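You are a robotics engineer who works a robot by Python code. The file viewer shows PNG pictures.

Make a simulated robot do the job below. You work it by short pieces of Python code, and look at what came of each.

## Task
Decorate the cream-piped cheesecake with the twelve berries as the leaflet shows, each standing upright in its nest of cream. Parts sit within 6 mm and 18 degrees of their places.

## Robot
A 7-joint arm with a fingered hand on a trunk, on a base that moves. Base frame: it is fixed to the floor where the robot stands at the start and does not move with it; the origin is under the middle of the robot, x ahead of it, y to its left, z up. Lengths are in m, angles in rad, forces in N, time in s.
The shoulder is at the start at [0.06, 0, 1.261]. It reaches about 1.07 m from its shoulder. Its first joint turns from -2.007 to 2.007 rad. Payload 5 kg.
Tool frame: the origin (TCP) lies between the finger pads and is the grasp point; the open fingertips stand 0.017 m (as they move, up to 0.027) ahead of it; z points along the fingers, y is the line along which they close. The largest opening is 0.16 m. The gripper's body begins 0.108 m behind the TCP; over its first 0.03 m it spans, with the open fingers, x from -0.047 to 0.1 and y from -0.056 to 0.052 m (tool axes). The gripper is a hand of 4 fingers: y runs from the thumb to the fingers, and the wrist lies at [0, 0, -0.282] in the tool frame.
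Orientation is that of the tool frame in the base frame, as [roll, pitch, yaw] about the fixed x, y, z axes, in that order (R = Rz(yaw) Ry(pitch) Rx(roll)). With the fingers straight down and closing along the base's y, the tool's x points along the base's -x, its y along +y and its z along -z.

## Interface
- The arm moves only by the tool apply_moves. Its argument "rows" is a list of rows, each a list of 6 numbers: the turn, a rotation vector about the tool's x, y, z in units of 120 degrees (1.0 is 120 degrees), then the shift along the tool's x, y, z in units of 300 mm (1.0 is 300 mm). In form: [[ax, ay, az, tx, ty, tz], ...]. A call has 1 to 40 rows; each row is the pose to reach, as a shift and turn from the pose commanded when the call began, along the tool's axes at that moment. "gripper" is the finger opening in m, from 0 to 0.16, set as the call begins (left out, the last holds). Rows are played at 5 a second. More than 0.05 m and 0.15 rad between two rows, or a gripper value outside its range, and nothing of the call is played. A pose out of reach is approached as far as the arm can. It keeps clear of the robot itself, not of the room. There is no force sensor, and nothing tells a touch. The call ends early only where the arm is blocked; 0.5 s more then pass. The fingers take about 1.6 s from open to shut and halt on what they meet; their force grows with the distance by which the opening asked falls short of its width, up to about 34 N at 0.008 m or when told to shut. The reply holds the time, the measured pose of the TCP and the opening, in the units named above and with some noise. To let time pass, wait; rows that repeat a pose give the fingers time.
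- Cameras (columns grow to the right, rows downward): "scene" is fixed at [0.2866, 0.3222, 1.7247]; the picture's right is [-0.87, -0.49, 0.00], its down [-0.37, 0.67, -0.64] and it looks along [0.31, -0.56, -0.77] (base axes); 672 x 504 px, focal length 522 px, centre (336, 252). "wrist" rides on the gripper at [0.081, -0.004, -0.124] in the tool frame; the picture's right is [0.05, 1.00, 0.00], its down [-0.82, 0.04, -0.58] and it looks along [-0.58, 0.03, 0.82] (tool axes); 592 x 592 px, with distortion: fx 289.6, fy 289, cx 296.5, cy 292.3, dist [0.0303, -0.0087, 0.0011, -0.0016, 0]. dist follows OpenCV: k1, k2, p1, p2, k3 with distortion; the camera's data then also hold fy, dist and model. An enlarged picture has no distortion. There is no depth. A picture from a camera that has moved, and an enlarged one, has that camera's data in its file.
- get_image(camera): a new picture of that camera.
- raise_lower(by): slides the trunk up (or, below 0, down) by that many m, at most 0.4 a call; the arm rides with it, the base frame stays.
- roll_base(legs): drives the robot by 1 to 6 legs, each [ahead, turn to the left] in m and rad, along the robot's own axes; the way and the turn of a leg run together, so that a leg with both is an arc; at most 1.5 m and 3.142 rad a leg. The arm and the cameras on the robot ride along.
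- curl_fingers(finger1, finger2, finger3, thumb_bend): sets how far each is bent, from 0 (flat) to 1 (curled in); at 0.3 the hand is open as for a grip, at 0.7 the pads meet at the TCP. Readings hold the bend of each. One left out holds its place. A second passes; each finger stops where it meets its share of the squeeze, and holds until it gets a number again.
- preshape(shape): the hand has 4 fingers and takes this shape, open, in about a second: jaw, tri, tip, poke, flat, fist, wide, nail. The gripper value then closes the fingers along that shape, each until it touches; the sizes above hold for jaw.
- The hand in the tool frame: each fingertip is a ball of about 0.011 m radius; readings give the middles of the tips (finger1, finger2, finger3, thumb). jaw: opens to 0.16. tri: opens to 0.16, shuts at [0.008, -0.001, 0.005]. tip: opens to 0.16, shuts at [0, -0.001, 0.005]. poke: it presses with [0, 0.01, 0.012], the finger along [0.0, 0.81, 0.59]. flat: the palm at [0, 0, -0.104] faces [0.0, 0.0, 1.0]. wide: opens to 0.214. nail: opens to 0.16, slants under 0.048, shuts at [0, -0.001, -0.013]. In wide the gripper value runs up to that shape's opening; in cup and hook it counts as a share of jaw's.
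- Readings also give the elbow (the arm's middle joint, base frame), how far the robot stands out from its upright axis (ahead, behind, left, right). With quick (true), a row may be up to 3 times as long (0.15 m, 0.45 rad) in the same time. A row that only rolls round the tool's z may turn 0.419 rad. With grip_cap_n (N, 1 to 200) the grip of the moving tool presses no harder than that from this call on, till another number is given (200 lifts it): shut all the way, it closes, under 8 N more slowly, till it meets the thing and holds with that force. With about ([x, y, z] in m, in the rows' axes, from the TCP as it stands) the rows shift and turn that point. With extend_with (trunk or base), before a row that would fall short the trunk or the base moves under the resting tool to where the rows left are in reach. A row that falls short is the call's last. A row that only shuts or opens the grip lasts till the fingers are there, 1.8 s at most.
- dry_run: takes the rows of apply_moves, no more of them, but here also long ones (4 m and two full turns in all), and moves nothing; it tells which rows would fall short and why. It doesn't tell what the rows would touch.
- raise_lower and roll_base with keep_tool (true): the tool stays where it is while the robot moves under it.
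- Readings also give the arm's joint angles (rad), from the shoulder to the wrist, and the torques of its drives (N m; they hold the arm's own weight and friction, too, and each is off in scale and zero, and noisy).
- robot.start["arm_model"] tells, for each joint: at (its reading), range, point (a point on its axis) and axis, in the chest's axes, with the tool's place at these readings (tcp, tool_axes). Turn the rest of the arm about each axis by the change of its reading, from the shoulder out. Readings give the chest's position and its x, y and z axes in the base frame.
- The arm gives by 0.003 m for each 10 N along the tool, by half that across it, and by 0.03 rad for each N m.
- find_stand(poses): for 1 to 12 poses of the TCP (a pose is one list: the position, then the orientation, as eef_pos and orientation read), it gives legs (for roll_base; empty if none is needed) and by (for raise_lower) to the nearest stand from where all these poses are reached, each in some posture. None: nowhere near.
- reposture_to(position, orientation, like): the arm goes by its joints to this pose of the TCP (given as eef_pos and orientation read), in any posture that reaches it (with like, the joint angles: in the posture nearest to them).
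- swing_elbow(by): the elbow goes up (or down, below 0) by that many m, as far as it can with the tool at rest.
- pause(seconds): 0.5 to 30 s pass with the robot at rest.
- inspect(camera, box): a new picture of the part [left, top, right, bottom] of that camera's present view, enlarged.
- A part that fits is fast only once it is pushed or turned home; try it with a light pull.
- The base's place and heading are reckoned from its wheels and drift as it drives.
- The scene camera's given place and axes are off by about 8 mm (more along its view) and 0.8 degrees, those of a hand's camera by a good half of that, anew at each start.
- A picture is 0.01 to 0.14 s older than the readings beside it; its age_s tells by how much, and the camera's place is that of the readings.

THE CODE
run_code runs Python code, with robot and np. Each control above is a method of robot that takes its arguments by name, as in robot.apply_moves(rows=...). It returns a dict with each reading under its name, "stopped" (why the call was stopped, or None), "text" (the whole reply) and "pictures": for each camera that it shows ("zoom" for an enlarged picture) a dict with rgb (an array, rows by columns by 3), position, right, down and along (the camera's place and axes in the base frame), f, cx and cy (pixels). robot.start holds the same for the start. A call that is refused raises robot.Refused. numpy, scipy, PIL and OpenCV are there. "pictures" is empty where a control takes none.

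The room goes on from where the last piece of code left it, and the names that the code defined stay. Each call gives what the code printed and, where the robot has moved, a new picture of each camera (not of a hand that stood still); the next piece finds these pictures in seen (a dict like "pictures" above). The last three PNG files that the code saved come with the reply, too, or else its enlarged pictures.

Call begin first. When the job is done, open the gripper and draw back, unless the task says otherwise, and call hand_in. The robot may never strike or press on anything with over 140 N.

Request:
begin()

```text
The code runs in /workdir/runs/start0.
t: 0.0
eef_pos: [0.3095, -0.4002, 1.1718]
orientation: [3.141, -0.001, 3.141]
finger_gap: 0.1602
shape: jaw
bend: [0.3, 0.3, 0.3, 0.3]
fingertips: [[0.0301, 0.09, 0.0068], [-0.0005, 0.0894, 0.0071], [-0.0302, 0.0908, 0.0068], [0.0004, -0.0919, 0.0043]]
joint angles: [1.747, 0.295, 0.848, 1.93, -0.59, 1.206, -2.688]
joint torques: [1.73, -18.13, 1.9, -10.8, 0.01, -0.02, 0.05]
elbow: [0.0644, -0.1405, 1.6241]
trunk travel left (down, up): [-0.87, 0.12]
robot x, y, heading: [0.0025, -0.0019, 0.001]
stands out: [0.375, 0.302, 0.345, 0.508]
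chest position: [0.0006, -0.0004, 1.2605]
chest axes: [[1.0, 0.0, 0.0], [0.0, 1.0, 0.0001], [0.0, -0.0001, 1.0]]
at 0 s; pictures: scene, wrist
```

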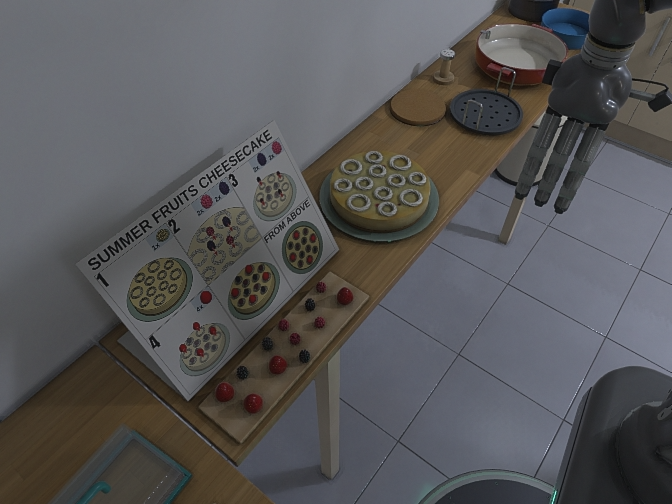

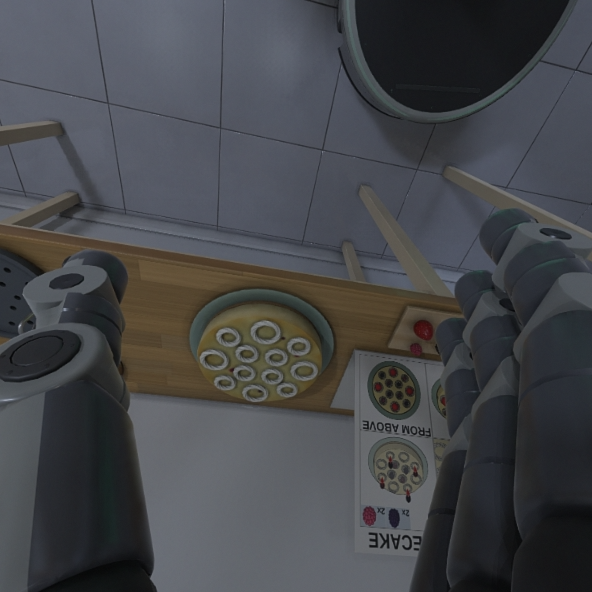

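```python
import os, json
from PIL import Image
print(os.getcwd())
print({k:v for k,v in robot.start.items() if k not in('pictures','text')})
for c,p in robot.start['pictures'].items():
    print(c,{k:v for k,v in p.items() if k!='rgb'})
r=robot.inspect(camera='scene',box=[70,110,350,410]); Image.fromarray(r['pictures']['zoom']['rgb']).save('a1.png'); print(r['text'])
r=robot.inspect(camera='scene',box=[310,130,450,250]); Image.fromarray(r['pictures']['zoom']['rgb']).save('a2.png')
r=robot.inspect(camera='scene',box=[190,265,380,450]); Image.fromarray(r['pictures']['zoom']['rgb']).save('a3.png')
```

```text
/workdir/runs/start0
{'stopped': None, 't': 0.0, 'eef_pos': [0.3095, -0.4002, 1.1718], 'orientation': [3.141, -0.001, 3.141], 'finger_gap': 0.1602, 'shape': 'jaw', 'bend': [0.3, 0.3, 0.3, 0.3], 'fingertips': [[0.0301, 0.09, 0.0068], [-0.0005, 0.0894, 0.0071], [-0.0302, 0.0908, 0.0068], [0.0004, -0.0919, 0.0043]], 'joint angles': [1.747, 0.295, 0.848, 1.93, -0.59, 1.206, -2.688], 'joint torques': [1.73, -18.13, 1.9, -10.8, 0.01, -0.02, 0.05], 'elbow': [0.0644, -0.1405, 1.6241], 'trunk travel left (down, up)': [-0.87, 0.12], 'robot x, y, heading': [0.0025, -0.0019, 0.001], 'stands out': [0.375, 0.302, 0.345, 0.508], 'chest position': [0.0006, -0.0004, 1.2605], 'chest axes': [[1.0, 0.0, 0.0], [0.0, 1.0, 0.0001], [0.0, -0.0001, 1.0]], 'arm_model': {'at': [1.7469, 0.29548, 0.84788, 1.93121, -0.59044, 1.2062, -2.68693], 'range': [[-1.95477, 1.95477], [-0.31416, 2.70526], [-2.56563, 2.56563], [0.03491, 2.56563], [-2.86234, 2.86234], [-2.86234, 2.86234], [-3.00197, 3.00197]], 'point': [[0.06, 0.0001, -0.0999], [0.06, 0.0001, 0.0001], [0.0541, -0.0332, 0.1111], [0.0651, -0.1406, 0.3626], [0.1481, -0.2378, 0.3302], [0.3098, -0.3995, 0.1918], [0.3098, -0.3996, 0.1218]], 'axis':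 [[0.0, -0.0001, -1.0], [0.9845, -0.1751, 0.0], [-0.051, -0.2866, 0.9567], [0.7769, 0.5905, 0.2183], [0.6052, -0.6049, -0.5175], [0.7779, 0.3798, -0.5007], [-0.0004, -0.0005, -1.0]], 'slides': [False, False, False, False, False, False, False], 'tcp': [0.3097, -0.3997, -0.0899], 'tool_axes': [[-1.0, 0.0003, 0.0004], [0.0003, 1.0, -0.0005], [-0.0004, -0.0005, -1.0]]}}
scene {'position': array([0.2866, 0.3222, 1.7247]), 'right': array([-0.8744, -0.4851,  0.    ]), 'down': array([-0.3736,  0.6734, -0.6379]), 'along': array([ 0.3095, -0.5578, -0.7701]), 'f': 522.0, 'cx': 336.0, 'cy': 252.0, 'age_s': 0.091}
wrist {'position': array([ 0.2276, -0.4047,  1.295 ]), 'right': array([-0.052 ,  0.9987, -0.0014]), 'down': array([0.8162, 0.0433, 0.5762]), 'along': array([ 0.5755,  0.0288, -0.8173]), 'f': 289.6, 'cx': 296.5, 'cy': 292.3, 'fy': 289.0, 'dist': array([ 0.0303, -0.0087,  0.0011, -0.0016,  0.    ]), 'model': 'radial', 'age_s': 0.018}
1.68 times; it has an f, cx and cy of its own
at 0 s; pictures: a1.png, a2.png, a3.png
```

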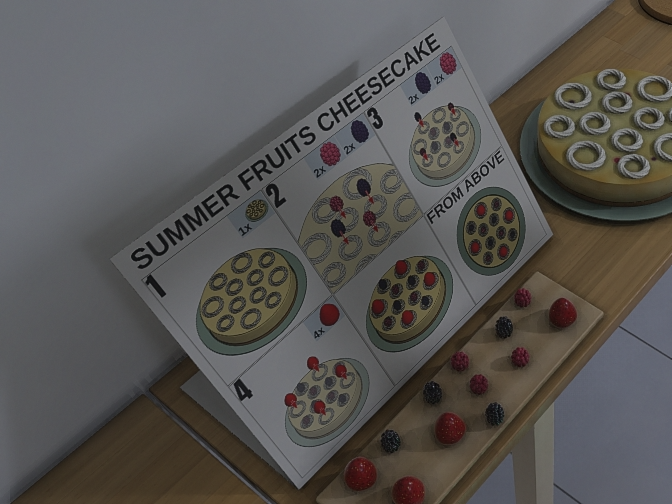

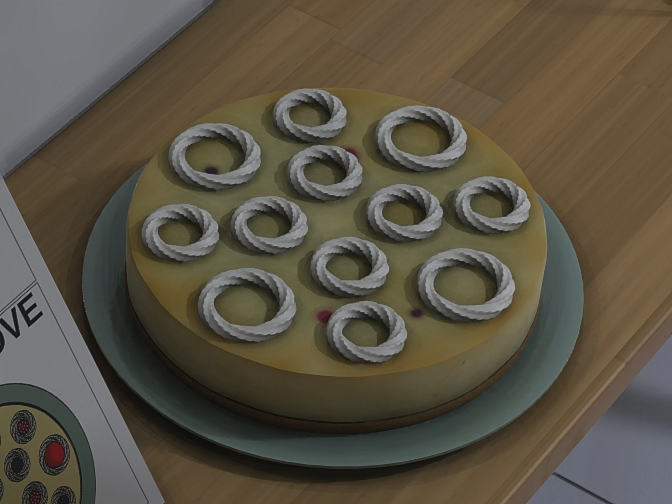

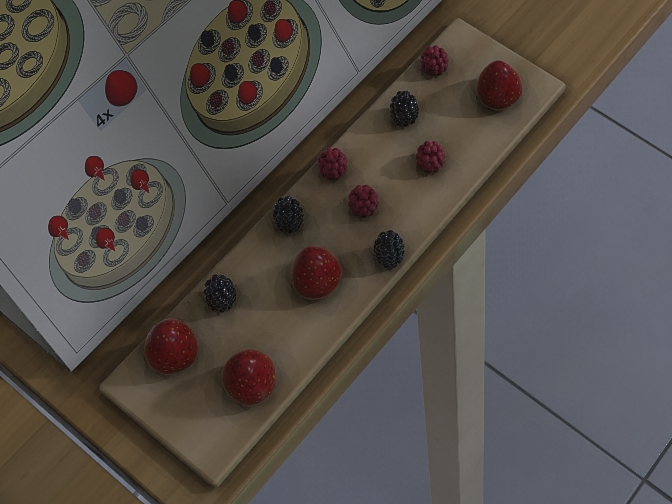

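```python
r=robot.inspect(camera='scene',box=[260,205,350,290]); Image.fromarray(r['pictures']['zoom']['rgb']).save('a1.png'); print(r['text'])
r=robot.inspect(camera='scene',box=[170,135,320,300]); Image.fromarray(r['pictures']['zoom']['rgb']).save('a2.png')
r=robot.inspect(camera='wrist',box=[350,345,450,445]); Image.fromarray(r['pictures']['zoom']['rgb']).save('a3.png')
```

```text
5.93 times; it has an f, cx and cy of its own
at 0 s; pictures: a1.png, a2.png, a3.png
```

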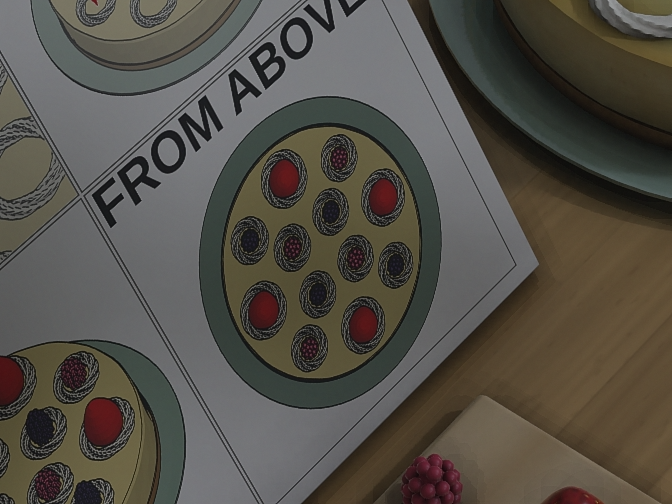

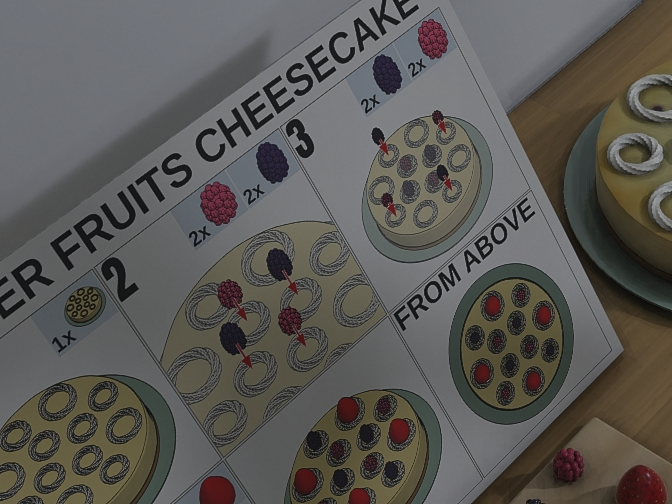

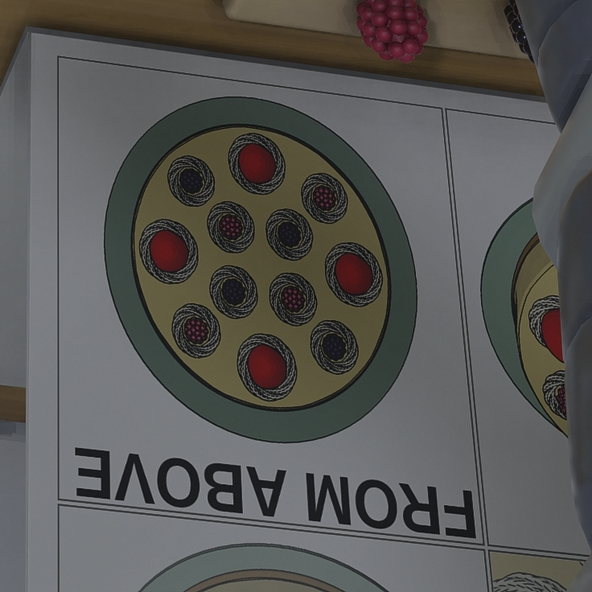

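```python
import cv2
from scipy.spatial.transform import Rotation as Rot
np.set_printoptions(precision=4,suppress=True,linewidth=150)
def KD(p):
    K=np.array([[p['f'],0,p['cx']],[0,p.get('fy',p['f']),p['cy']],[0,0,1.]])
    d=np.array(p.get('dist',np.zeros(5)),float) if p.get('dist',None) is not None else np.zeros(5)
    return K,d
def camR(p): return np.array([p['right'],p['down'],p['along']]).T
def ray(p,u,v):
    K,d=KD(p)
    n=cv2.undistortPoints(np.array([[[u,v]]],float),K,d)[0,0]
    w=camR(p)@np.array([n[0],n[1],1.]); return np.array(p['position']),w/np.linalg.norm(w)
def onz(p,u,v,z):
    o,w=ray(p,u,v); return o+w*(z-o[2])/w[2]
def proj(p,X):
    K,d=KD(p); X=np.atleast_2d(X)
    c=(X-np.array(p['position']))@camR(p)
    return cv2.projectPoints(c.reshape(-1,1,3),np.zeros(3),np.zeros(3),K,d)[0].reshape(-1,2)
def tri(obs):
    A=np.zeros((3,3));b=np.zeros(3);rs=[]
    for p,u,v in obs:
        o,w=ray(p,u,v);M=np.eye(3)-np.outer(w,w);A+=M;b+=M@o;rs.append((o,M))
    X=np.linalg.solve(A,b); return X,[round(float(np.linalg.norm(M@(X-o))),4) for o,M in rs]
S0=robot.start['pictures']['scene'];W0=robot.start['pictures']['wrist']
print('cake',tri([(S0,380,184),(W0,258,364)]))
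print('straw',tri([(S0,345,296),(W0,423,329)]))
print('rasp',tri([(S0,321,287),(W0,416,349)]))
print('leaf bottom right',tri([(S0,339,250),(W0,355,350)]))
print('leaf top right',tri([(S0,274,121),(W0,355,553)]))
print('board corner',tri([(S0,369,297),(W0,406,306)]))
for n,(u,v) in dict(edge1=(240,463),edge2=(430,246),edge3=(540,115),wall1=(100,340),wall2=(320,160),wall3=(490,15),leafBL=(188,400),b1=(199,408),b2=(240,443),b3=(369,297),b4=(330,272)).items():
    print(n,onz(S0,u,v,0.89))
```

```text
cake (array([ 0.6075, -0.4472,  0.9614]), [0.0058, 0.0058])
straw (array([ 0.5452, -0.1735,  0.9278]), [0.0045, 0.0045])
rasp (array([ 0.5947, -0.1706,  0.9264]), [0.0043, 0.0043])
leaf bottom right (array([ 0.6133, -0.275 ,  0.9163]), [0.0049, 0.0049])
leaf top right (array([ 0.7535, -0.2943,  1.1663]), [0.0028, 0.0028])
board corner (array([ 0.5111, -0.2053,  0.9094]), [0.0054, 0.0054])
edge1 [0.5459 0.1627 0.89  ]
edge2 [ 0.4577 -0.3923  0.89  ]
edge3 [ 0.3778 -0.9577  0.89  ]
wall1 [0.897  0.1082 0.89  ]
wall2 [ 0.797  -0.5175  0.89  ]
wall3 [ 0.6708 -1.4266  0.89  ]
leafBL [0.6829 0.1209 0.89  ]
b1 [0.6579 0.123  0.89  ]
b2 [0.5641 0.1374 0.89  ]
b3 [ 0.5112 -0.2144  0.89  ]
b4 [ 0.6073 -0.2308  0.89  ]
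at 0 s; pictures: none, as the robot has not moved
```

```python
def Rof(r): return Rot.from_euler('xyz',r['orientation']).as_matrix()
last={'r':robot.start}
CMD={'p':np.array([0.3097,-0.3997,1.171]),'R':Rof(robot.start)}
def brief(r):
    print('t',r['t'],'pos',r['eef_pos'],'ori',r['orientation'],'gap',r['finger_gap'],'stopped',r['stopped'])
def save(p,name): Image.fromarray(p['rgb']).save(name)
r=robot.preshape(shape='tip'); print(r['text'])
for g in [0.1,0.06,0.045,0.035,0.03,0.025,0.02,0.015,0.01]:
    r=robot.apply_moves(rows=[[0]*6]*3,gripper=g); print(g,r['finger_gap'],r['bend'],r['fingertips'],r['t'])
print(r['text']); print(r['pictures'].keys())
```

```text
t: 0.9
eef_pos: [0.3096, -0.4002, 1.1719]
orientation: [3.141, -0.001, 3.141]
finger_gap: 0.1602
shape: tip
bend: [0.03, 0.3, 0.03, 0.25]
fingertips: [[0.0296, 0.1231, -0.0134], [-0.0005, 0.0894, 0.0071], [-0.0297, 0.1228, -0.0142], [0.0008, -0.0927, 0.0036]]
joint angles: [1.747, 0.295, 0.848, 1.93, -0.59, 1.206, -2.688]
joint torques: [1.68, -17.77, 1.93, -10.81, 0.03, -0.04, 0.08]
elbow: [0.0644, -0.1405, 1.6241]
trunk travel left (down, up): [-0.87, 0.12]
robot x, y, heading: [0.0025, -0.0019, 0.001]
stands out: [0.375, 0.302, 0.345, 0.508]
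chest position: [0.0006, -0.0004, 1.2605]
chest axes: [[1.0, 0.0, 0.0], [0.0, 1.0, 0.0001], [0.0, -0.0001, 1.0]]
0.1 0.0973 [0.02, 0.45, 0.02, 0.46] [[0.0297, 0.1252, -0.0152], [0.0005, 0.0597, 0.0049], [-0.0303, 0.1246, -0.0144], [-0.0003, -0.063, 0.0034]] 3.2
0.06 0.0595 [0.02, 0.55, 0.02, 0.55] [[0.0299, 0.1243, -0.0146], [0.0001, 0.0402, 0.0059], [-0.0305, 0.1241, -0.0151], [-0.0004, -0.0437, 0.004]] 4.9
0.045 0.0442 [0.02, 0.59, 0.02, 0.59] [[0.0299, 0.1247, -0.0142], [0.0003, 0.0317, 0.0059], [-0.0308, 0.1247, -0.0147], [0.0003, -0.0352, 0.0041]] 6.2
0.035 0.0348 [0.02, 0.62, 0.02, 0.61] [[0.0304, 0.1247, -0.0143], [-0.0003, 0.0281, 0.0055], [-0.0298, 0.124, -0.0159], [0.0, -0.0289, 0.0041]] 7.5
0.03 0.0303 [0.02, 0.63, 0.02, 0.62] [[0.0311, 0.1244, -0.0141], [0.0002, 0.0252, 0.0061], [-0.0307, 0.124, -0.014], [-0.0003, -0.0282, 0.0038]] 8.6
0.025 0.0252 [0.01, 0.64, 0.01, 0.64] [[0.0296, 0.1246, -0.0153], [-0.0002, 0.0233, 0.006], [-0.0302, 0.1246, -0.0154], [-0.0004, -0.0249, 0.0038]] 9.8
0.02 0.0194 [0.01, 0.66, 0.01, 0.65] [[0.0296, 0.1246, -0.0153], [0.0003, 0.0197, 0.0059], [-0.0302, 0.1246, -0.0154], [0.0012, -0.0224, 0.0042]] 10.8
0.015 0.0158 [0.03, 0.67, 0.03, 0.66] [[0.0308, 0.1217, -0.0118], [0.0, 0.0179, 0.0058], [-0.0299, 0.1216, -0.0125], [-0.0002, -0.0197, 0.0041]] 11.8
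0.01 0.0093 [0.02, 0.68, 0.02, 0.67] [[0.03, 0.1241, -0.0149], [-0.0003, 0.0153, 0.0068], [-0.0299, 0.1242, -0.0156], [-0.0005, -0.0164, 0.0034]] 12.9
t: 12.9
eef_pos: [0.3096, -0.4002, 1.1718]
orientation: [3.141, -0.001, 3.141]
finger_gap: 0.0093
shape: tip
bend: [0.02, 0.68, 0.02, 0.67]
fingertips: [[0.03, 0.1241, -0.0149], [-0.0003, 0.0153, 0.0068], [-0.0299, 0.1242, -0.0156], [-0.0005, -0.0164, 0.0034]]
joint angles: [1.747, 0.295, 0.848, 1.93, -0.59, 1.206, -2.688]
joint torques: [1.56, -18.13, 2.04, -10.82, 0.04, 0.0, 0.1]
elbow: [0.0644, -0.1405, 1.6241]
joints allow a turn about the tool's z of: [5.934, -0.349]
trunk travel left (down, up): [-0.87, 0.12]
robot x, y, heading: [0.0025, -0.0019, 0.001]
stands out: [0.375, 0.302, 0.345, 0.474]
chest position: [0.0006, -0.0004, 1.2605]
chest axes: [[1.0, 0.0, 0.0], [0.0, 1.0, 0.0001], [0.0, -0.0001, 1.0]]
dict_keys([])
at 13 s; pictures: scene, wrist
```

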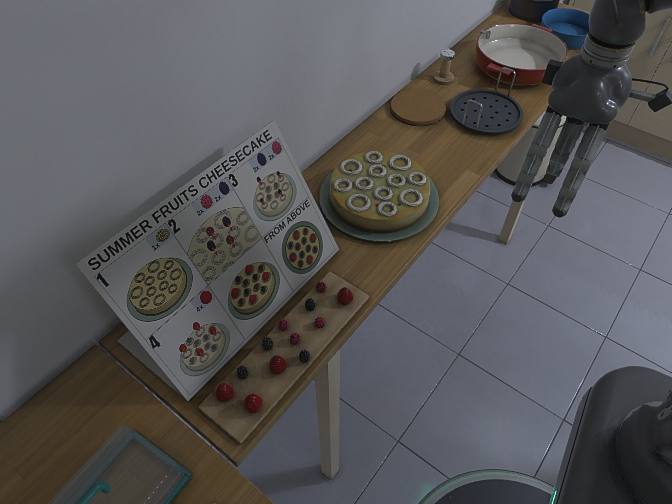

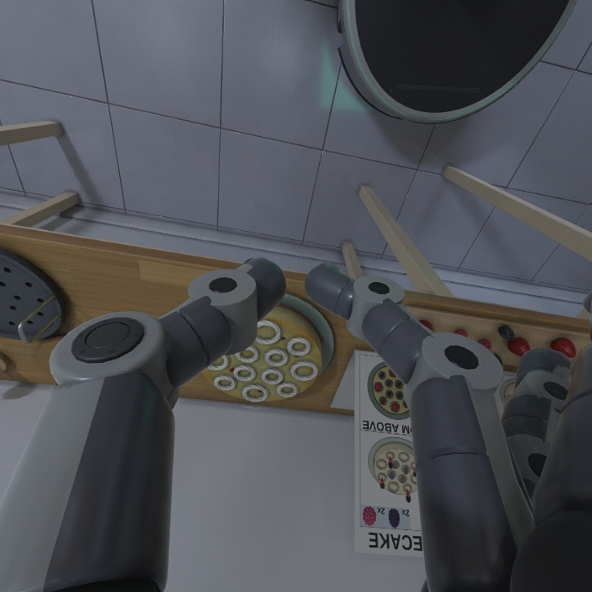

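```python
R0=np.diag([-1.,1,-1])
def Rd(psi,tx=0,ty=0):
    # tool down, yawed by psi deg, then tilted about tool x / y (deg)
    return Rot.from_euler('z',psi,degrees=True).as_matrix()@R0@Rot.from_rotvec(np.radians([tx,ty,0])).as_matrix()
last['r']=r
def cur():
    r=last['r']; return np.array(r['eef_pos']),Rof(r)
def mkrows(way,step=0.03,astep=0.12,ease=True):
    p0,Ra=cur(); rows=[]; pp,Rp=p0,Ra
    for p,R in way:
        p=np.array(p,float); R=Rp if R is None else R
        rv=Rot.from_matrix(Rp.T@R).as_rotvec()
        n=max(1,int(np.ceil(max(np.linalg.norm(p-pp)/step,np.linalg.norm(rv)/astep))))
        for i in range(1,n+1):
            s=i/n
            pi=pp+(p-pp)*s; Ri=Rp@Rot.from_rotvec(rv*s).as_matrix()
            rows.append(list(Rot.from_matrix(Ra.T@Ri).as_rotvec()/np.radians(120))+list(Ra.T@(pi-p0)/0.3))
        pp,Rp=p,R
    return [[float(x) for x in row] for row in rows]
def go(p,R=None,step=0.03,astep=0.12,quiet=False,**kw):
    p=np.array(p,float)
    if R is None: R=cur()[1]
    for k in range(6):
        rows=mkrows([(p,R)],step,astep)
        r=robot.apply_moves(rows=rows[:40],**kw); last['r']=r
        if r['stopped'] or len(rows)<=40: break
    pc,Rc=cur()
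    if not quiet or r['stopped']: print('t',r['t'],'pos',pc,'err mm',np.round((pc-p)*1000,1),'ang',round(np.degrees(Rot.from_matrix(R.T@Rc).magnitude()),2),'gap',r['finger_gap'],'stopped',r['stopped'])
    if r['stopped']: raise RuntimeError(r['text'])
    return r
def grip(g,n=3,**kw):
    r=robot.apply_moves(rows=[[0]*6]*n,gripper=g,**kw); last['r']=r; return r
def dry(way):
    rows=mkrows(way,0.1,0.3); return robot.dry_run(rows=rows)['text']
VIEWS=[]
def snap(cam='wrist',keep=True):
    r=robot.get_image(camera=cam); p=r['pictures'][cam]
    if 'eef_pos' in r: last['r']=r
    p['tp'],p['tR']=cur()
    if keep and cam=='wrist': VIEWS.append(p)
    return p
def zoom(box,name=None,cam='wrist'):
    r=robot.inspect(camera=cam,box=[int(b) for b in box]); p=r['pictures']['zoom']
    p['tp'],p['tR']=cur()
    if name: save(p,name)
    return p
print(dry([((0.55,-0.45,1.12),Rd(-9)),((0.55,0.1,1.12),Rd(-9))]))
go((0.55,-0.45,1.10),Rd(-9),gripper=0.16)
print(last['r']['text'])
p=snap(); print({k:v for k,v in p.items() if k!='rgb'})
```

```text
every row is in reach
fingertips at the last pose, as now bent (base frame): [[0.54, 0.228, 1.134], [0.552, 0.115, 1.113], [0.599, 0.218, 1.134], [0.547, 0.084, 1.115]]
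t 15.2 pos [ 0.5513 -0.4477  1.0989] err mm [ 1.3  2.3 -1.1] ang 0.47 gap 0.159 stopped None
t: 15.2
eef_pos: [0.5513, -0.4477, 1.0989]
orientation: [3.138, -0.007, 2.982]
finger_gap: 0.159
shape: tip
bend: [0.02, 0.3, 0.02, 0.28]
fingertips: [[0.03, 0.1241, -0.0149], [0.0002, 0.0908, 0.0065], [-0.0299, 0.1242, -0.0156], [0.0005, -0.0935, 0.0041]]
joint angles: [1.105, 0.846, 0.635, 1.255, -0.904, 1.422, -2.271]
joint torques: [1.76, -35.84, 4.29, -10.3, 0.17, -0.02, 0.09]
elbow: [0.2208, -0.2691, 1.4936]
joints allow a turn about the tool's z of: [6.283, -0.698]
trunk travel left (down, up): [-0.87, 0.12]
robot x, y, heading: [0.0025, -0.0019, 0.001]
stands out: [0.619, 0.302, 0.345, 0.559]
chest position: [0.0005, -0.0005, 1.2604]
chest axes: [[1.0, 0.0, 0.0001], [0.0, 1.0, 0.0001], [-0.0001, -0.0001, 1.0]]
{'position': array([ 0.4693, -0.4404,  1.2243]), 'right': array([0.1073, 0.9942, 0.0025]), 'down': array([ 0.8152, -0.0894,  0.5722]), 'along': array([ 0.5691, -0.0594, -0.8202]), 'f': 289.6, 'cx': 296.5, 'cy': 292.3, 'fy': 289.0, 'dist': array([ 0.0303, -0.0087,  0.0011, -0.0016,  0.    ]), 'model': 'radial', 'age_s': 0.041, 'tp': array([ 0.5513, -0.4477,  1.0989]), 'tR': array([[-0.9873,  0.1589, -0.0063],
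       [ 0.1589,  0.9873,  0.0047],
       [ 0.007 ,  0.0036, -1.    ]])}
at 15 s; pictures: scene, wrist
```

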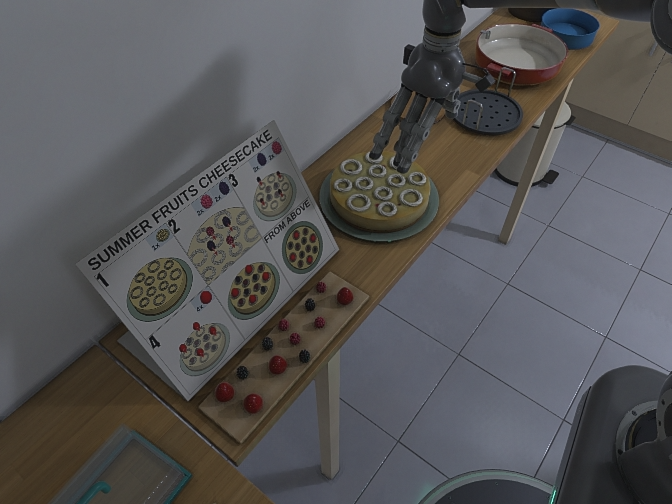

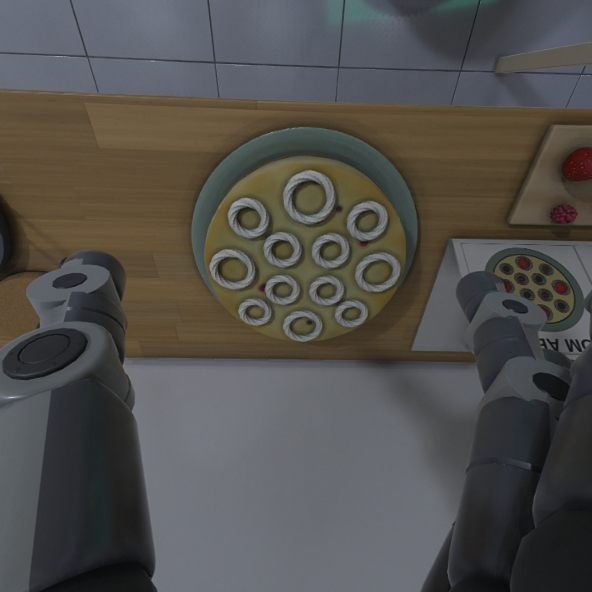

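```python
def zat(X,half,name=None):
    p=snap(keep=False); u,v=proj(p,X)[0]
    l=int(np.clip(u-half,0,592-2*half)); t=int(np.clip(v-half,0,592-2*half))
    return zoom([l,t,l+2*half,t+2*half],name)
CK=np.array([0.607,-0.447,0.955])
CV=[]
CV.append(zat(CK,120,'a1.png')); print({k:v for k,v in CV[0].items() if k!='rgb'})
for pos,R in [((0.60,-0.45,1.06),Rd(-9)),((0.60,-0.47,1.08),Rd(-45)),((0.58,-0.45,1.08),Rd(-95)),((0.58,-0.47,1.08),Rd(20)),((0.55,-0.45,1.08),Rd(-9,0,-25)),((0.52,-0.45,1.04),Rd(-9))]:
    print(dry([(pos,R)]))
```

```text
{'position': array([ 0.4693, -0.4404,  1.2243]), 'right': array([0.1073, 0.9942, 0.0025]), 'down': array([ 0.8152, -0.0894,  0.5722]), 'along': array([ 0.5691, -0.0594, -0.8202]), 'f': 716.7, 'cx': 279.4, 'cy': 394.9, 'age_s': 0.041, 'tp': array([ 0.5513, -0.4477,  1.0989]), 'tR': array([[-0.9873,  0.1589, -0.0063],
       [ 0.1589,  0.9873,  0.0047],
       [ 0.007 ,  0.0036, -1.    ]])}
every row is in reach
fingertips at the last pose, as now bent (base frame): [[0.588, -0.325, 1.075], [0.613, -0.362, 1.055], [0.648, -0.334, 1.076], [0.585, -0.544, 1.058]]
every row is in reach
fingertips at the last pose, as now bent (base frame): [[0.665, -0.363, 1.096], [0.663, -0.407, 1.075], [0.708, -0.405, 1.097], [0.534, -0.538, 1.077]]
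every row is in reach
fingertips at the last pose, as now bent (base frame): [[0.705, -0.432, 1.097], [0.67, -0.46, 1.076], [0.7, -0.492, 1.097], [0.486, -0.444, 1.076]]
every row is in reach
fingertips at the last pose, as now bent (base frame): [[0.508, -0.366, 1.095], [0.548, -0.386, 1.075], [0.564, -0.345, 1.095], [0.611, -0.559, 1.078]]
every row is in reach
fingertips at the last pose, as now bent (base frame): [[0.535, -0.324, 1.081], [0.566, -0.362, 1.075], [0.588, -0.332, 1.107], [0.536, -0.544, 1.078]]
every row is in reach
fingertips at the last pose, as now bent (base frame): [[0.509, -0.325, 1.055], [0.533, -0.362, 1.034], [0.568, -0.334, 1.055], [0.505, -0.544, 1.037]]
at 15 s; pictures: scene, wrist, a1.png
```

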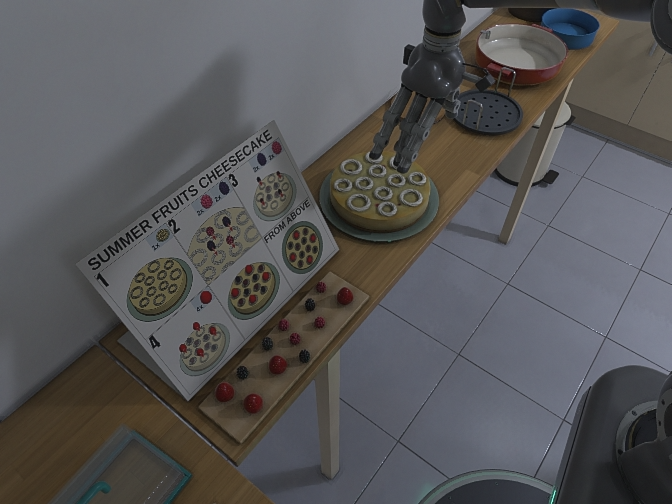

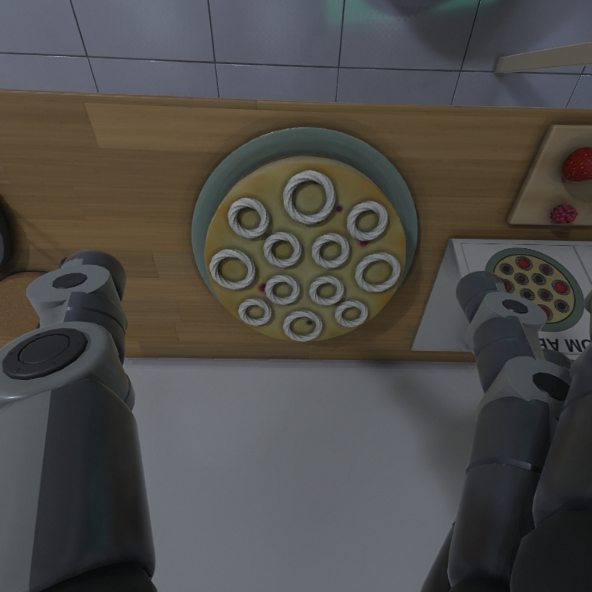

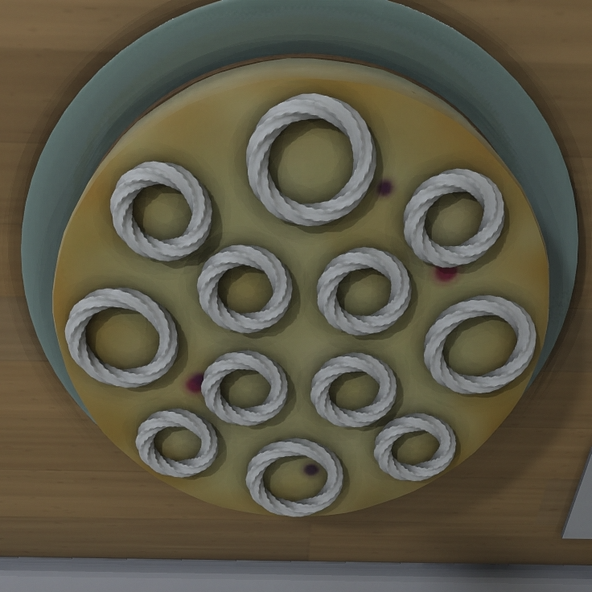

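```python
for i,(pos,R) in enumerate([((0.60,-0.46,1.06),Rd(-9)),((0.60,-0.47,1.08),Rd(-45)),((0.58,-0.45,1.08),Rd(-95)),((0.58,-0.47,1.12),Rd(-50)),((0.58,-0.47,1.08),Rd(20)),((0.55,-0.46,1.08),Rd(-9,0,20)),((0.52,-0.45,1.04),Rd(-9))]):
    d=dry([(pos,R)])
    if not d.startswith('every'): print(i,d); continue
    go(pos,R); robot.pause(seconds=0.5)
    CV.append(zat(CK,150))
def sheet(ps,name,cols=4,s=400):
    ims=[cv2.resize(p['rgb'] if isinstance(p,dict) else p,(s,s),interpolation=cv2.INTER_AREA) for p in ps]
    while len(ims)%cols: ims.append(np.zeros_like(ims[0]))
    Image.fromarray(np.vstack([np.hstack(ims[i:i+cols]) for i in range(0,len(ims),cols)])).save(name)
sheet(CV,'a1.png')
```

```text
t 16.2 pos [ 0.5992 -0.462   1.0619] err mm [-0.8 -2.   1.9] ang 0.51 gap 0.159 stopped None
t 18.2 pos [ 0.6004 -0.47    1.0797] err mm [ 0.4  0.  -0.3] ang 0.13 gap 0.159 stopped None
t 20.7 pos [ 0.5803 -0.45    1.0796] err mm [ 0.3  0.  -0.4] ang 0.4 gap 0.159 stopped None
t 23.0 pos [ 0.5794 -0.4693  1.1206] err mm [-0.6  0.7  0.6] ang 0.26 gap 0.159 stopped None
t 26.1 pos [ 0.5805 -0.4723  1.0799] err mm [ 0.5 -2.3 -0.1] ang 0.15 gap 0.159 stopped None
t 28.2 pos [ 0.5503 -0.4592  1.0797] err mm [ 0.3  0.8 -0.3] ang 0.5 gap 0.159 stopped None
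t 29.9 pos [ 0.5198 -0.4472  1.0395] err mm [-0.2  2.8 -0.5] ang 0.34 gap 0.159 stopped None
at 30 s; pictures: scene, wrist, a1.png
```

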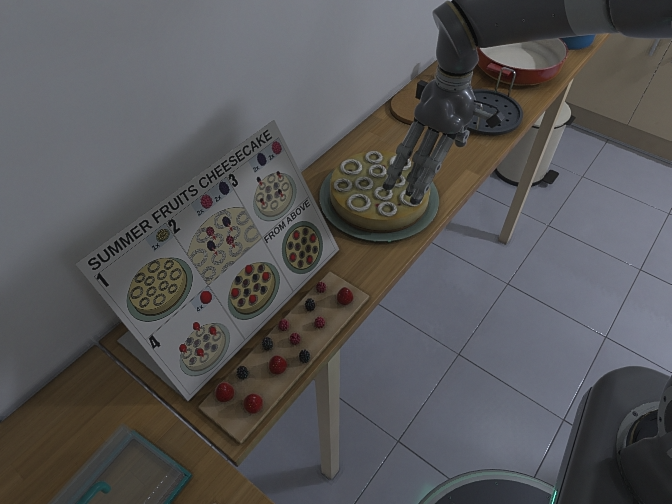

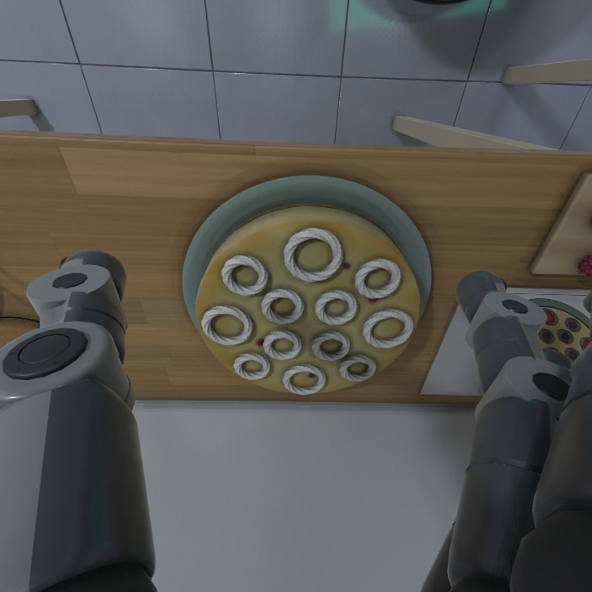

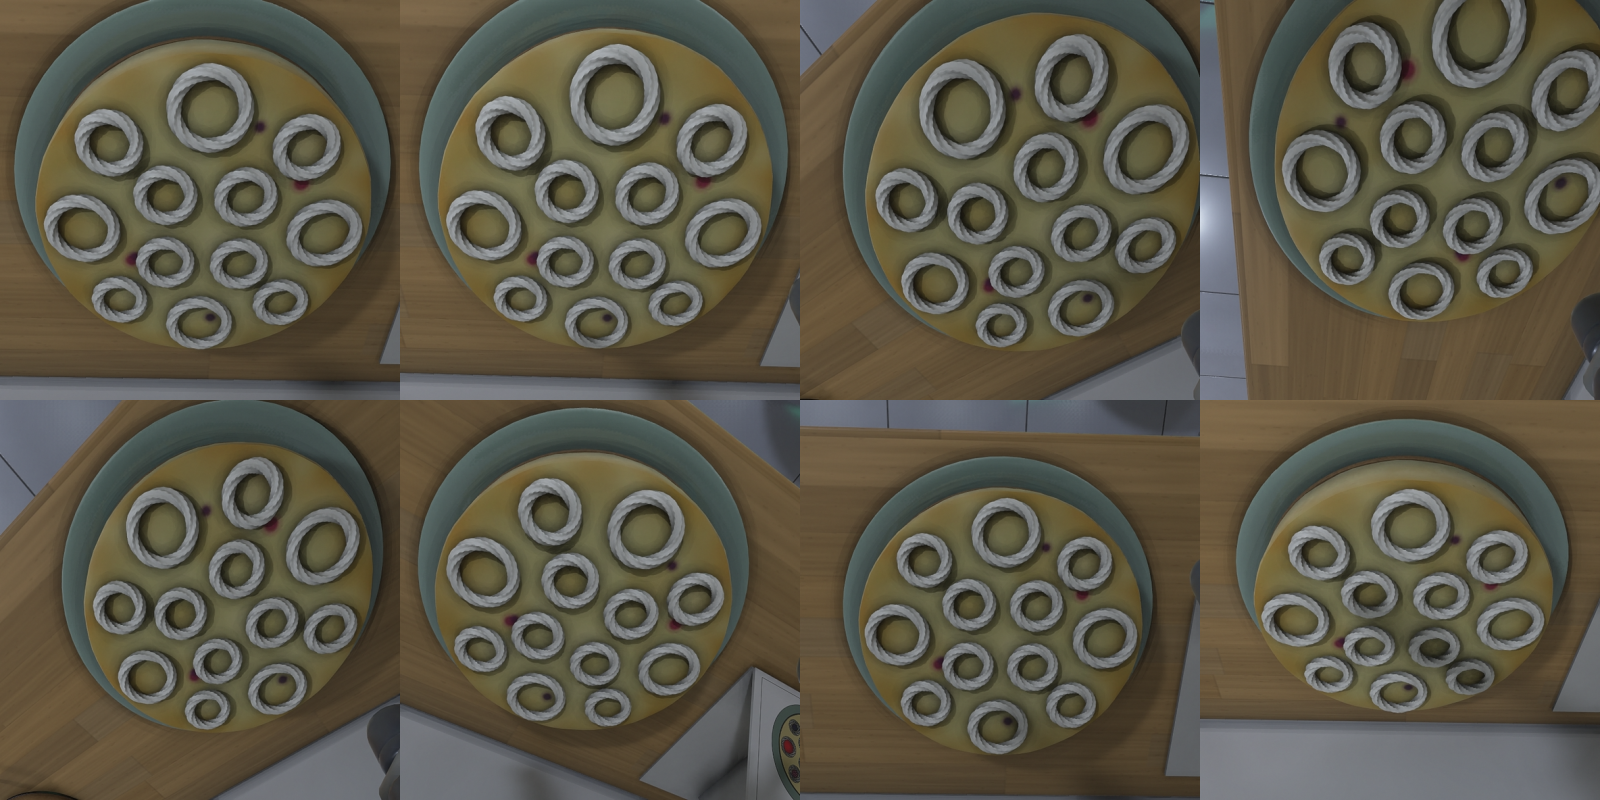

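```python
from scipy.optimize import least_squares
from scipy import ndimage as ndi
HE=np.zeros(6)
def fix(p,he=None):
    he=HE if he is None else he
    q=dict(p); Rc=camR(p); 
    U,_,Vt=np.linalg.svd(Rc); Rc=U@Vt
    Rn=Rc@Rot.from_rotvec(he[:3]).as_matrix()
    q['position']=np.array(p['position'])+Rc@he[3:6]
    q['right'],q['down'],q['along']=Rn.T
    return q
def rays(p,uv):
    K,d=KD(p); n=cv2.undistortPoints(np.asarray(uv,float).reshape(-1,1,2),K,d).reshape(-1,2)
    w=np.c_[n,np.ones(len(n))]@camR(p).T
    return np.array(p['position']),w/np.linalg.norm(w,axis=1)[:,None]
px0=dict(SF=(311,160),SL=(480,345),SB=(294,477),SR=(122,338),oFR=(161,211),oFL=(454,218),oBL=(415,447),oBR=(177,443),iFR=(244,289),iFL=(364,292),iBL=(354,390),iBR=(244,388))
NN=list(px0)
print(tri([(CV[0],384,188),(CV[3],(1341-1200)*1.48,122*1.48),(CV[5],272*1.48,166*1.48),(CV[7],255*1.48,140*1.48)]))
def ringmask(p):
    im=cv2.GaussianBlur(p['rgb'],(0,0),0.8).astype(float)
    return (im[...,2]/(im[...,0]+1)>0.80)&(im[...,1]/(im[...,0]+1)<1.08)&(im.sum(2)>120)
sheet([np.uint8(ringmask(p)[...,None]*np.ones(3)*255) for p in CV],'a1.png')
```

```text
(array([ 0.5714, -0.4064,  0.9374]), [0.0016, 0.0024, 0.0006, 0.0011])
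at 30 s; pictures: a1.png
```

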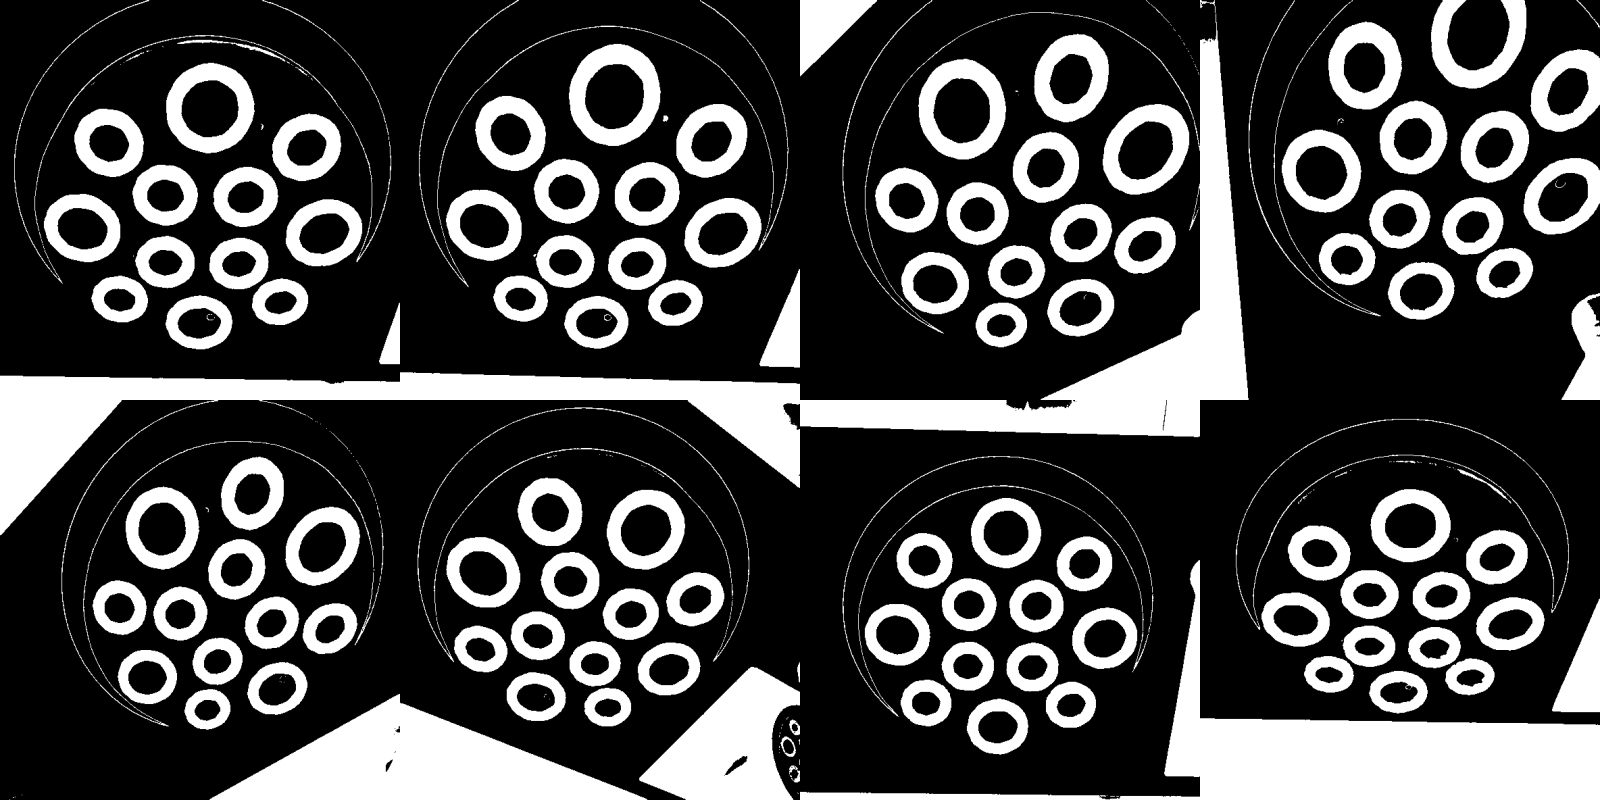

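```python
N0=np.array([onz(CV[0],*px0[n],0.942) for n in NN])
def edgepts(m,sub=4):
    m=cv2.morphologyEx(m.astype(np.uint8),cv2.MORPH_OPEN,np.ones((5,5)))
    from skimage import measure
    return m
def contours(m,sub=4):
    m=cv2.morphologyEx(m.astype(np.uint8),cv2.MORPH_OPEN,np.ones((5,5),np.uint8))
    a=np.argwhere(m[:,1:]!=m[:,:-1]); b=np.argwhere(m[1:]!=m[:-1])
    pts=np.r_[np.c_[a[:,1]+0.5,a[:,0]],np.c_[b[:,1],b[:,0]+0.5]]
    return pts[np.random.RandomState(0).permutation(len(pts))[::sub]]
OBS=[]
for p in CV:
    uv=contours(ringmask(p),8); o,w=rays(p,uv); X=o+w*((0.942-o[2])/w[:,2])[:,None]
    d=np.linalg.norm(X[:,None,:2]-N0[None,:,:2],axis=2); Rm=np.array([0.0205]*4+[0.0145]*8)
    e=np.abs(d-Rm); k=e.argmin(1); ok=e.min(1)<0.009
    OBS.append((uv[ok],k[ok]))
th=np.linspace(0,2*np.pi,24,endpoint=False)
def torus_d(o,w,C,Rm):
    X=o+w*((C[:,2]-o[2])/w[:,2])[:,None]; a=np.arctan2(X[:,1]-C[:,1],X[:,0]-C[:,0])
    for it in range(8):
        P=C+Rm[:,None]*np.c_[np.cos(a),np.sin(a),0*a]
        Q=o+w*((P-o)*w).sum(1)[:,None]
        a=np.arctan2(Q[:,1]-C[:,1],Q[:,0]-C[:,0])
    P=C+Rm[:,None]*np.c_[np.cos(a),np.sin(a),0*a]; Q=o+w*((P-o)*w).sum(1)[:,None]
    return np.linalg.norm(P-Q,axis=1)
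def res(x,per=False):
    he=x[:6]; C=np.c_[x[6:30].reshape(12,2),np.full(12,x[30])]; Rm=np.array([x[31]]*4+[x[32]]*8); out=[]
    for p,(uv,k) in zip(CV,OBS):
        o,w=rays(fix(p,he),uv); out.append((torus_d(o,w,C[k],Rm[k])-x[33])*1000)
    if per: return out
    return np.concatenate(out+[he[:3]/0.008*0.5,he[3:]/0.005*0.5])
x0=np.r_[np.zeros(6),N0[:,:2].ravel(),0.942,0.0205,0.0145,0.004]
s=least_squares(res,x0,loss='soft_l1',f_scale=0.4,x_scale=0.001)
x=s.x; print(np.degrees(x[:3]),x[3:6]*1000,x[30:]); print([round(np.median(np.abs(e)),2) for e in res(x,True)])
NC=dict(zip(NN,x[6:30].reshape(12,2))); cc=x[6:30].reshape(12,2).mean(0); print(cc)
for n in NN: d=NC[n]-cc; print(n,NC[n],round(np.linalg.norm(d),4),round(np.degrees(np.arctan2(d[1],d[0])),1))
HE=x[:6].copy()
print(tri([(fix(CV[0]),384,188),(fix(CV[3]),(1341-1200)*1.48,122*1.48),(fix(CV[5]),272*1.48,166*1.48),(fix(CV[7]),255*1.48,140*1.48)]))
```

```text
[ 0.816   0.6648 -0.8128] [-0.8274 -0.8559 12.4134] [0.9333 0.0207 0.016  0.0044]
[np.float64(0.25), np.float64(0.6), np.float64(0.51), np.float64(0.38), np.float64(0.22), np.float64(0.21), np.float64(0.2), np.float64(0.84)]
[ 0.6371 -0.445 ]
SF [ 0.5576 -0.4357] 0.0801 173.3
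SL [ 0.6466 -0.3653] 0.0803 83.2
SB [ 0.7165 -0.4543] 0.0799 -6.7
SR [ 0.6277 -0.5247] 0.0802 -96.7
oFR [ 0.5719 -0.4966] 0.0831 -141.6
oFL [ 0.5856 -0.3796] 0.0833 128.2
oBL [ 0.7024 -0.3935] 0.0832 38.3
oBR [ 0.6885 -0.5102] 0.083 -51.7
iFR [ 0.6088 -0.4675] 0.0362 -141.5
iFL [ 0.6149 -0.4167] 0.036 128.2
iBL [ 0.6655 -0.4227] 0.0361 38.2
iBR [ 0.6594 -0.4734] 0.0361 -51.9
(array([ 0.5709, -0.4067,  0.9316]), [0.0008, 0.0005, 0.0006, 0.001])
at 30 s; pictures: none, as the robot has not moved
```

```python
go((0.55,-0.46,1.08),Rd(-9,0,-20))
FT=[]
for g in [0.16,0.10,0.05,0.02]:
    grip(g,4); rr=[robot.pause(seconds=0.5) for _ in range(4)]
    last['r']=rr[-1]
    ft=np.mean([q['fingertips'] for q in rr],0); p=snap(keep=False); tp,tR=cur()
    for k in (1,3):
        X=tp+tR@ft[k]; u,v=proj(fix(p),X)[0]
        z=zoom([u-50,v-50,u+50,v+50]); z['X']=X; z['ft']=ft[k]; FT.append(z)
    print(g,ft[1],ft[3])
def drawball(p,X,r,im,col):
    o=np.array(p['position']); d=X-o; L=np.linalg.norm(d); d/=L
    a=np.cross(d,[0.3,0.5,0.8]); a/=np.linalg.norm(a); b=np.cross(d,a); t=np.linspace(0,2*np.pi,60)
    s_=r/L; P=o+d*np.sqrt(1-s_*s_)+s_*(np.outer(np.cos(t),a)+np.outer(np.sin(t),b))
    cv2.polylines(im,[np.int32(proj(p,P)*8)],True,col,1,cv2.LINE_AA,3)
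def bright(im,g=1.6): return np.uint8(np.clip(im.astype(float)*g,0,255))
ims=[]
for z in FT:
    im=bright(z['rgb']); drawball(z,z['X'],0.011,im,(255,0,0)); drawball(fix(z),z['X'],0.011,im,(0,255,0)); ims.append(im)
sheet(ims,'a1.png')
```

```text
t 31.4 pos [ 0.549  -0.4616  1.0803] err mm [-1.  -1.6  0.3] ang 0.23 gap 0.159 stopped None
0.16 [0.0002 0.0908 0.0065] [ 0.0005 -0.0935  0.0041]
0.1 [-0.0001  0.0601  0.0057] [-0.0004 -0.0626  0.0045]
0.05 [-0.0004  0.0345  0.0059] [ 0.0004 -0.0377  0.0044]
0.02 [-0.0004  0.0195  0.0055] [ 0.0004 -0.0232  0.0039]
at 46 s; pictures: scene, wrist, a1.png
```

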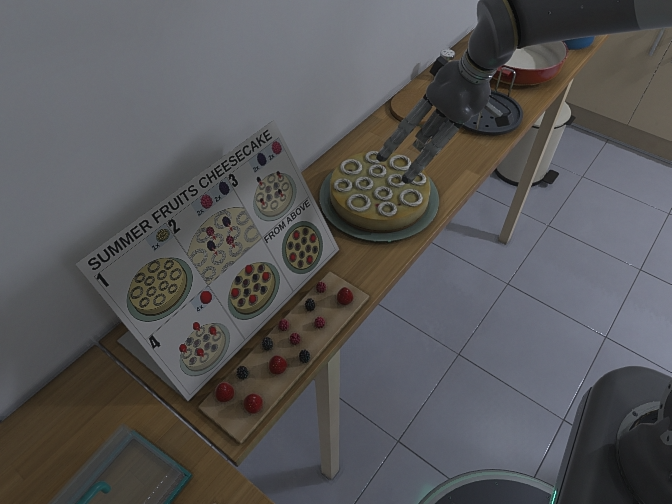

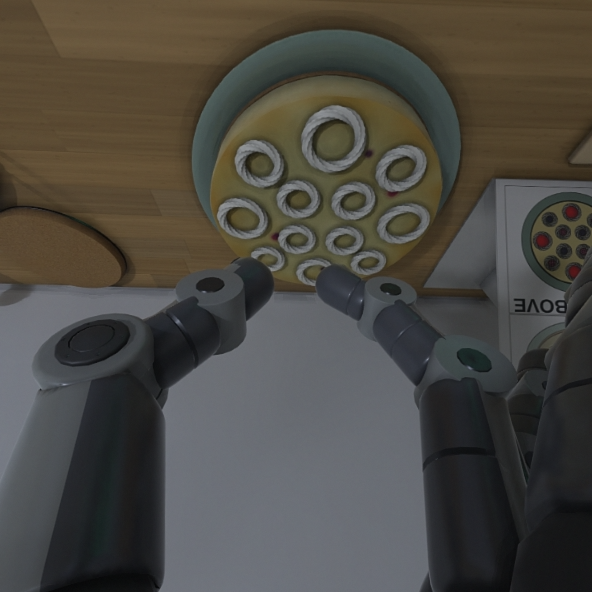

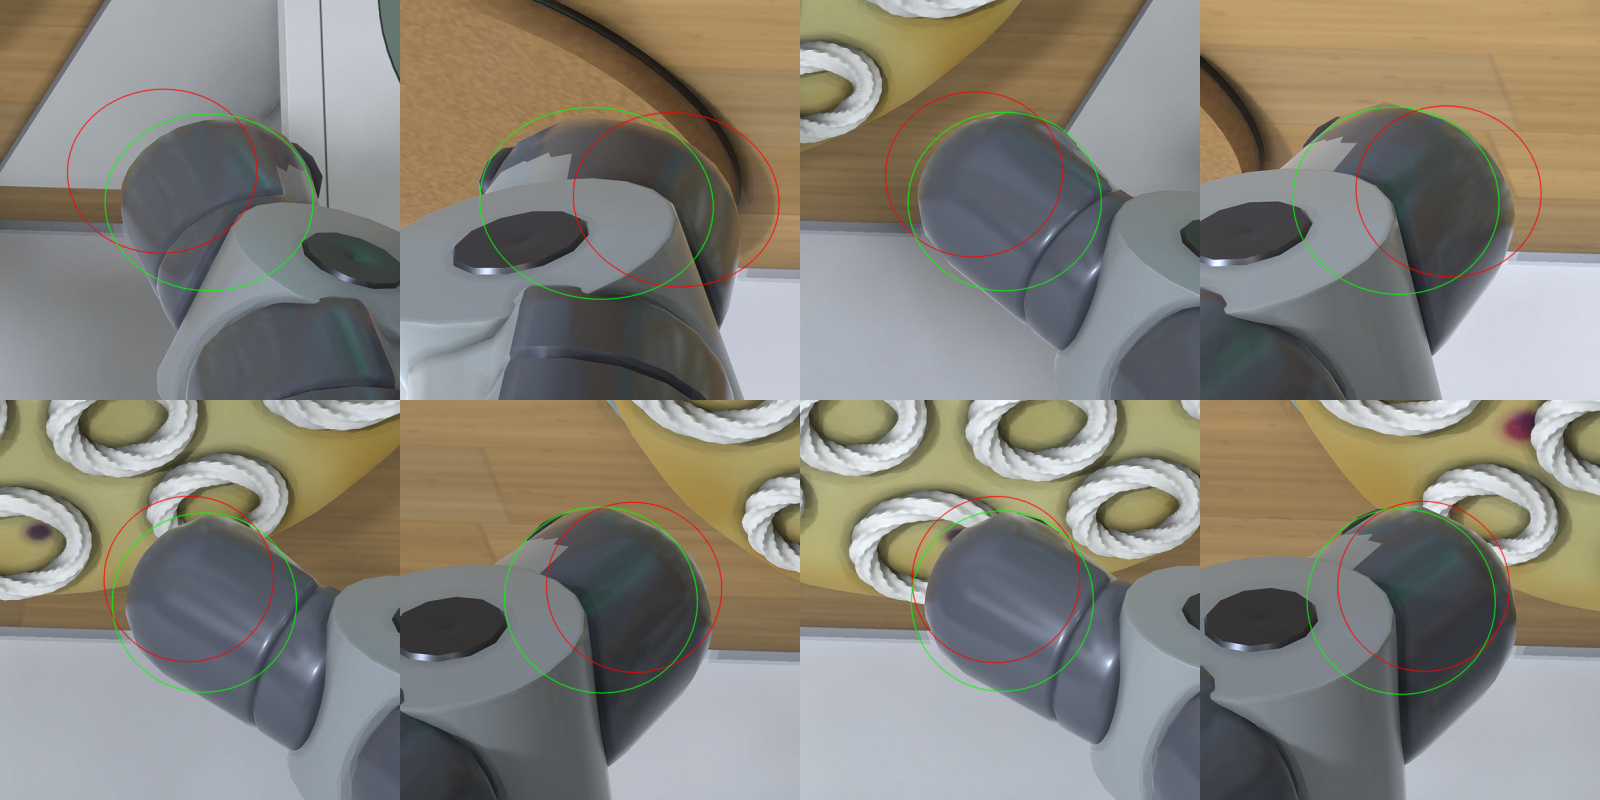

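```python
grip(0.16,4); CV.append(zat(CK+[0.03,0,-0.02],150))
go((0.52,-0.40,1.08),Rd(-7))
BV=[]
def bview(X,half=150):
    robot.pause(seconds=0.5); z=zat(np.array(X),half); BV.append(z); return z
for y in (-0.14,-0.03,0.08):
    go((0.55+0.12*(y+0.14),y,1.02),Rd(-7)); bview((0.575+0.12*(y+0.14),y,0.9))
sheet(BV,'a1.png',3,592)
```

```text
t 49.4 pos [ 0.5196 -0.4009  1.079 ] err mm [-0.4 -0.9 -1. ] ang 0.67 gap 0.1589 stopped None
t 51.7 pos [ 0.5503 -0.138   1.0211] err mm [0.3 2.  1.1] ang 0.75 gap 0.1589 stopped None
t 53.8 pos [ 0.5647 -0.0318  1.0198] err mm [ 1.5 -1.8 -0.2] ang 0.32 gap 0.1589 stopped None
t 56.1 pos [0.574  0.0821 1.0198] err mm [-2.4  2.1 -0.2] ang 0.3 gap 0.1589 stopped None
at 57 s; pictures: scene, wrist, a1.png
```

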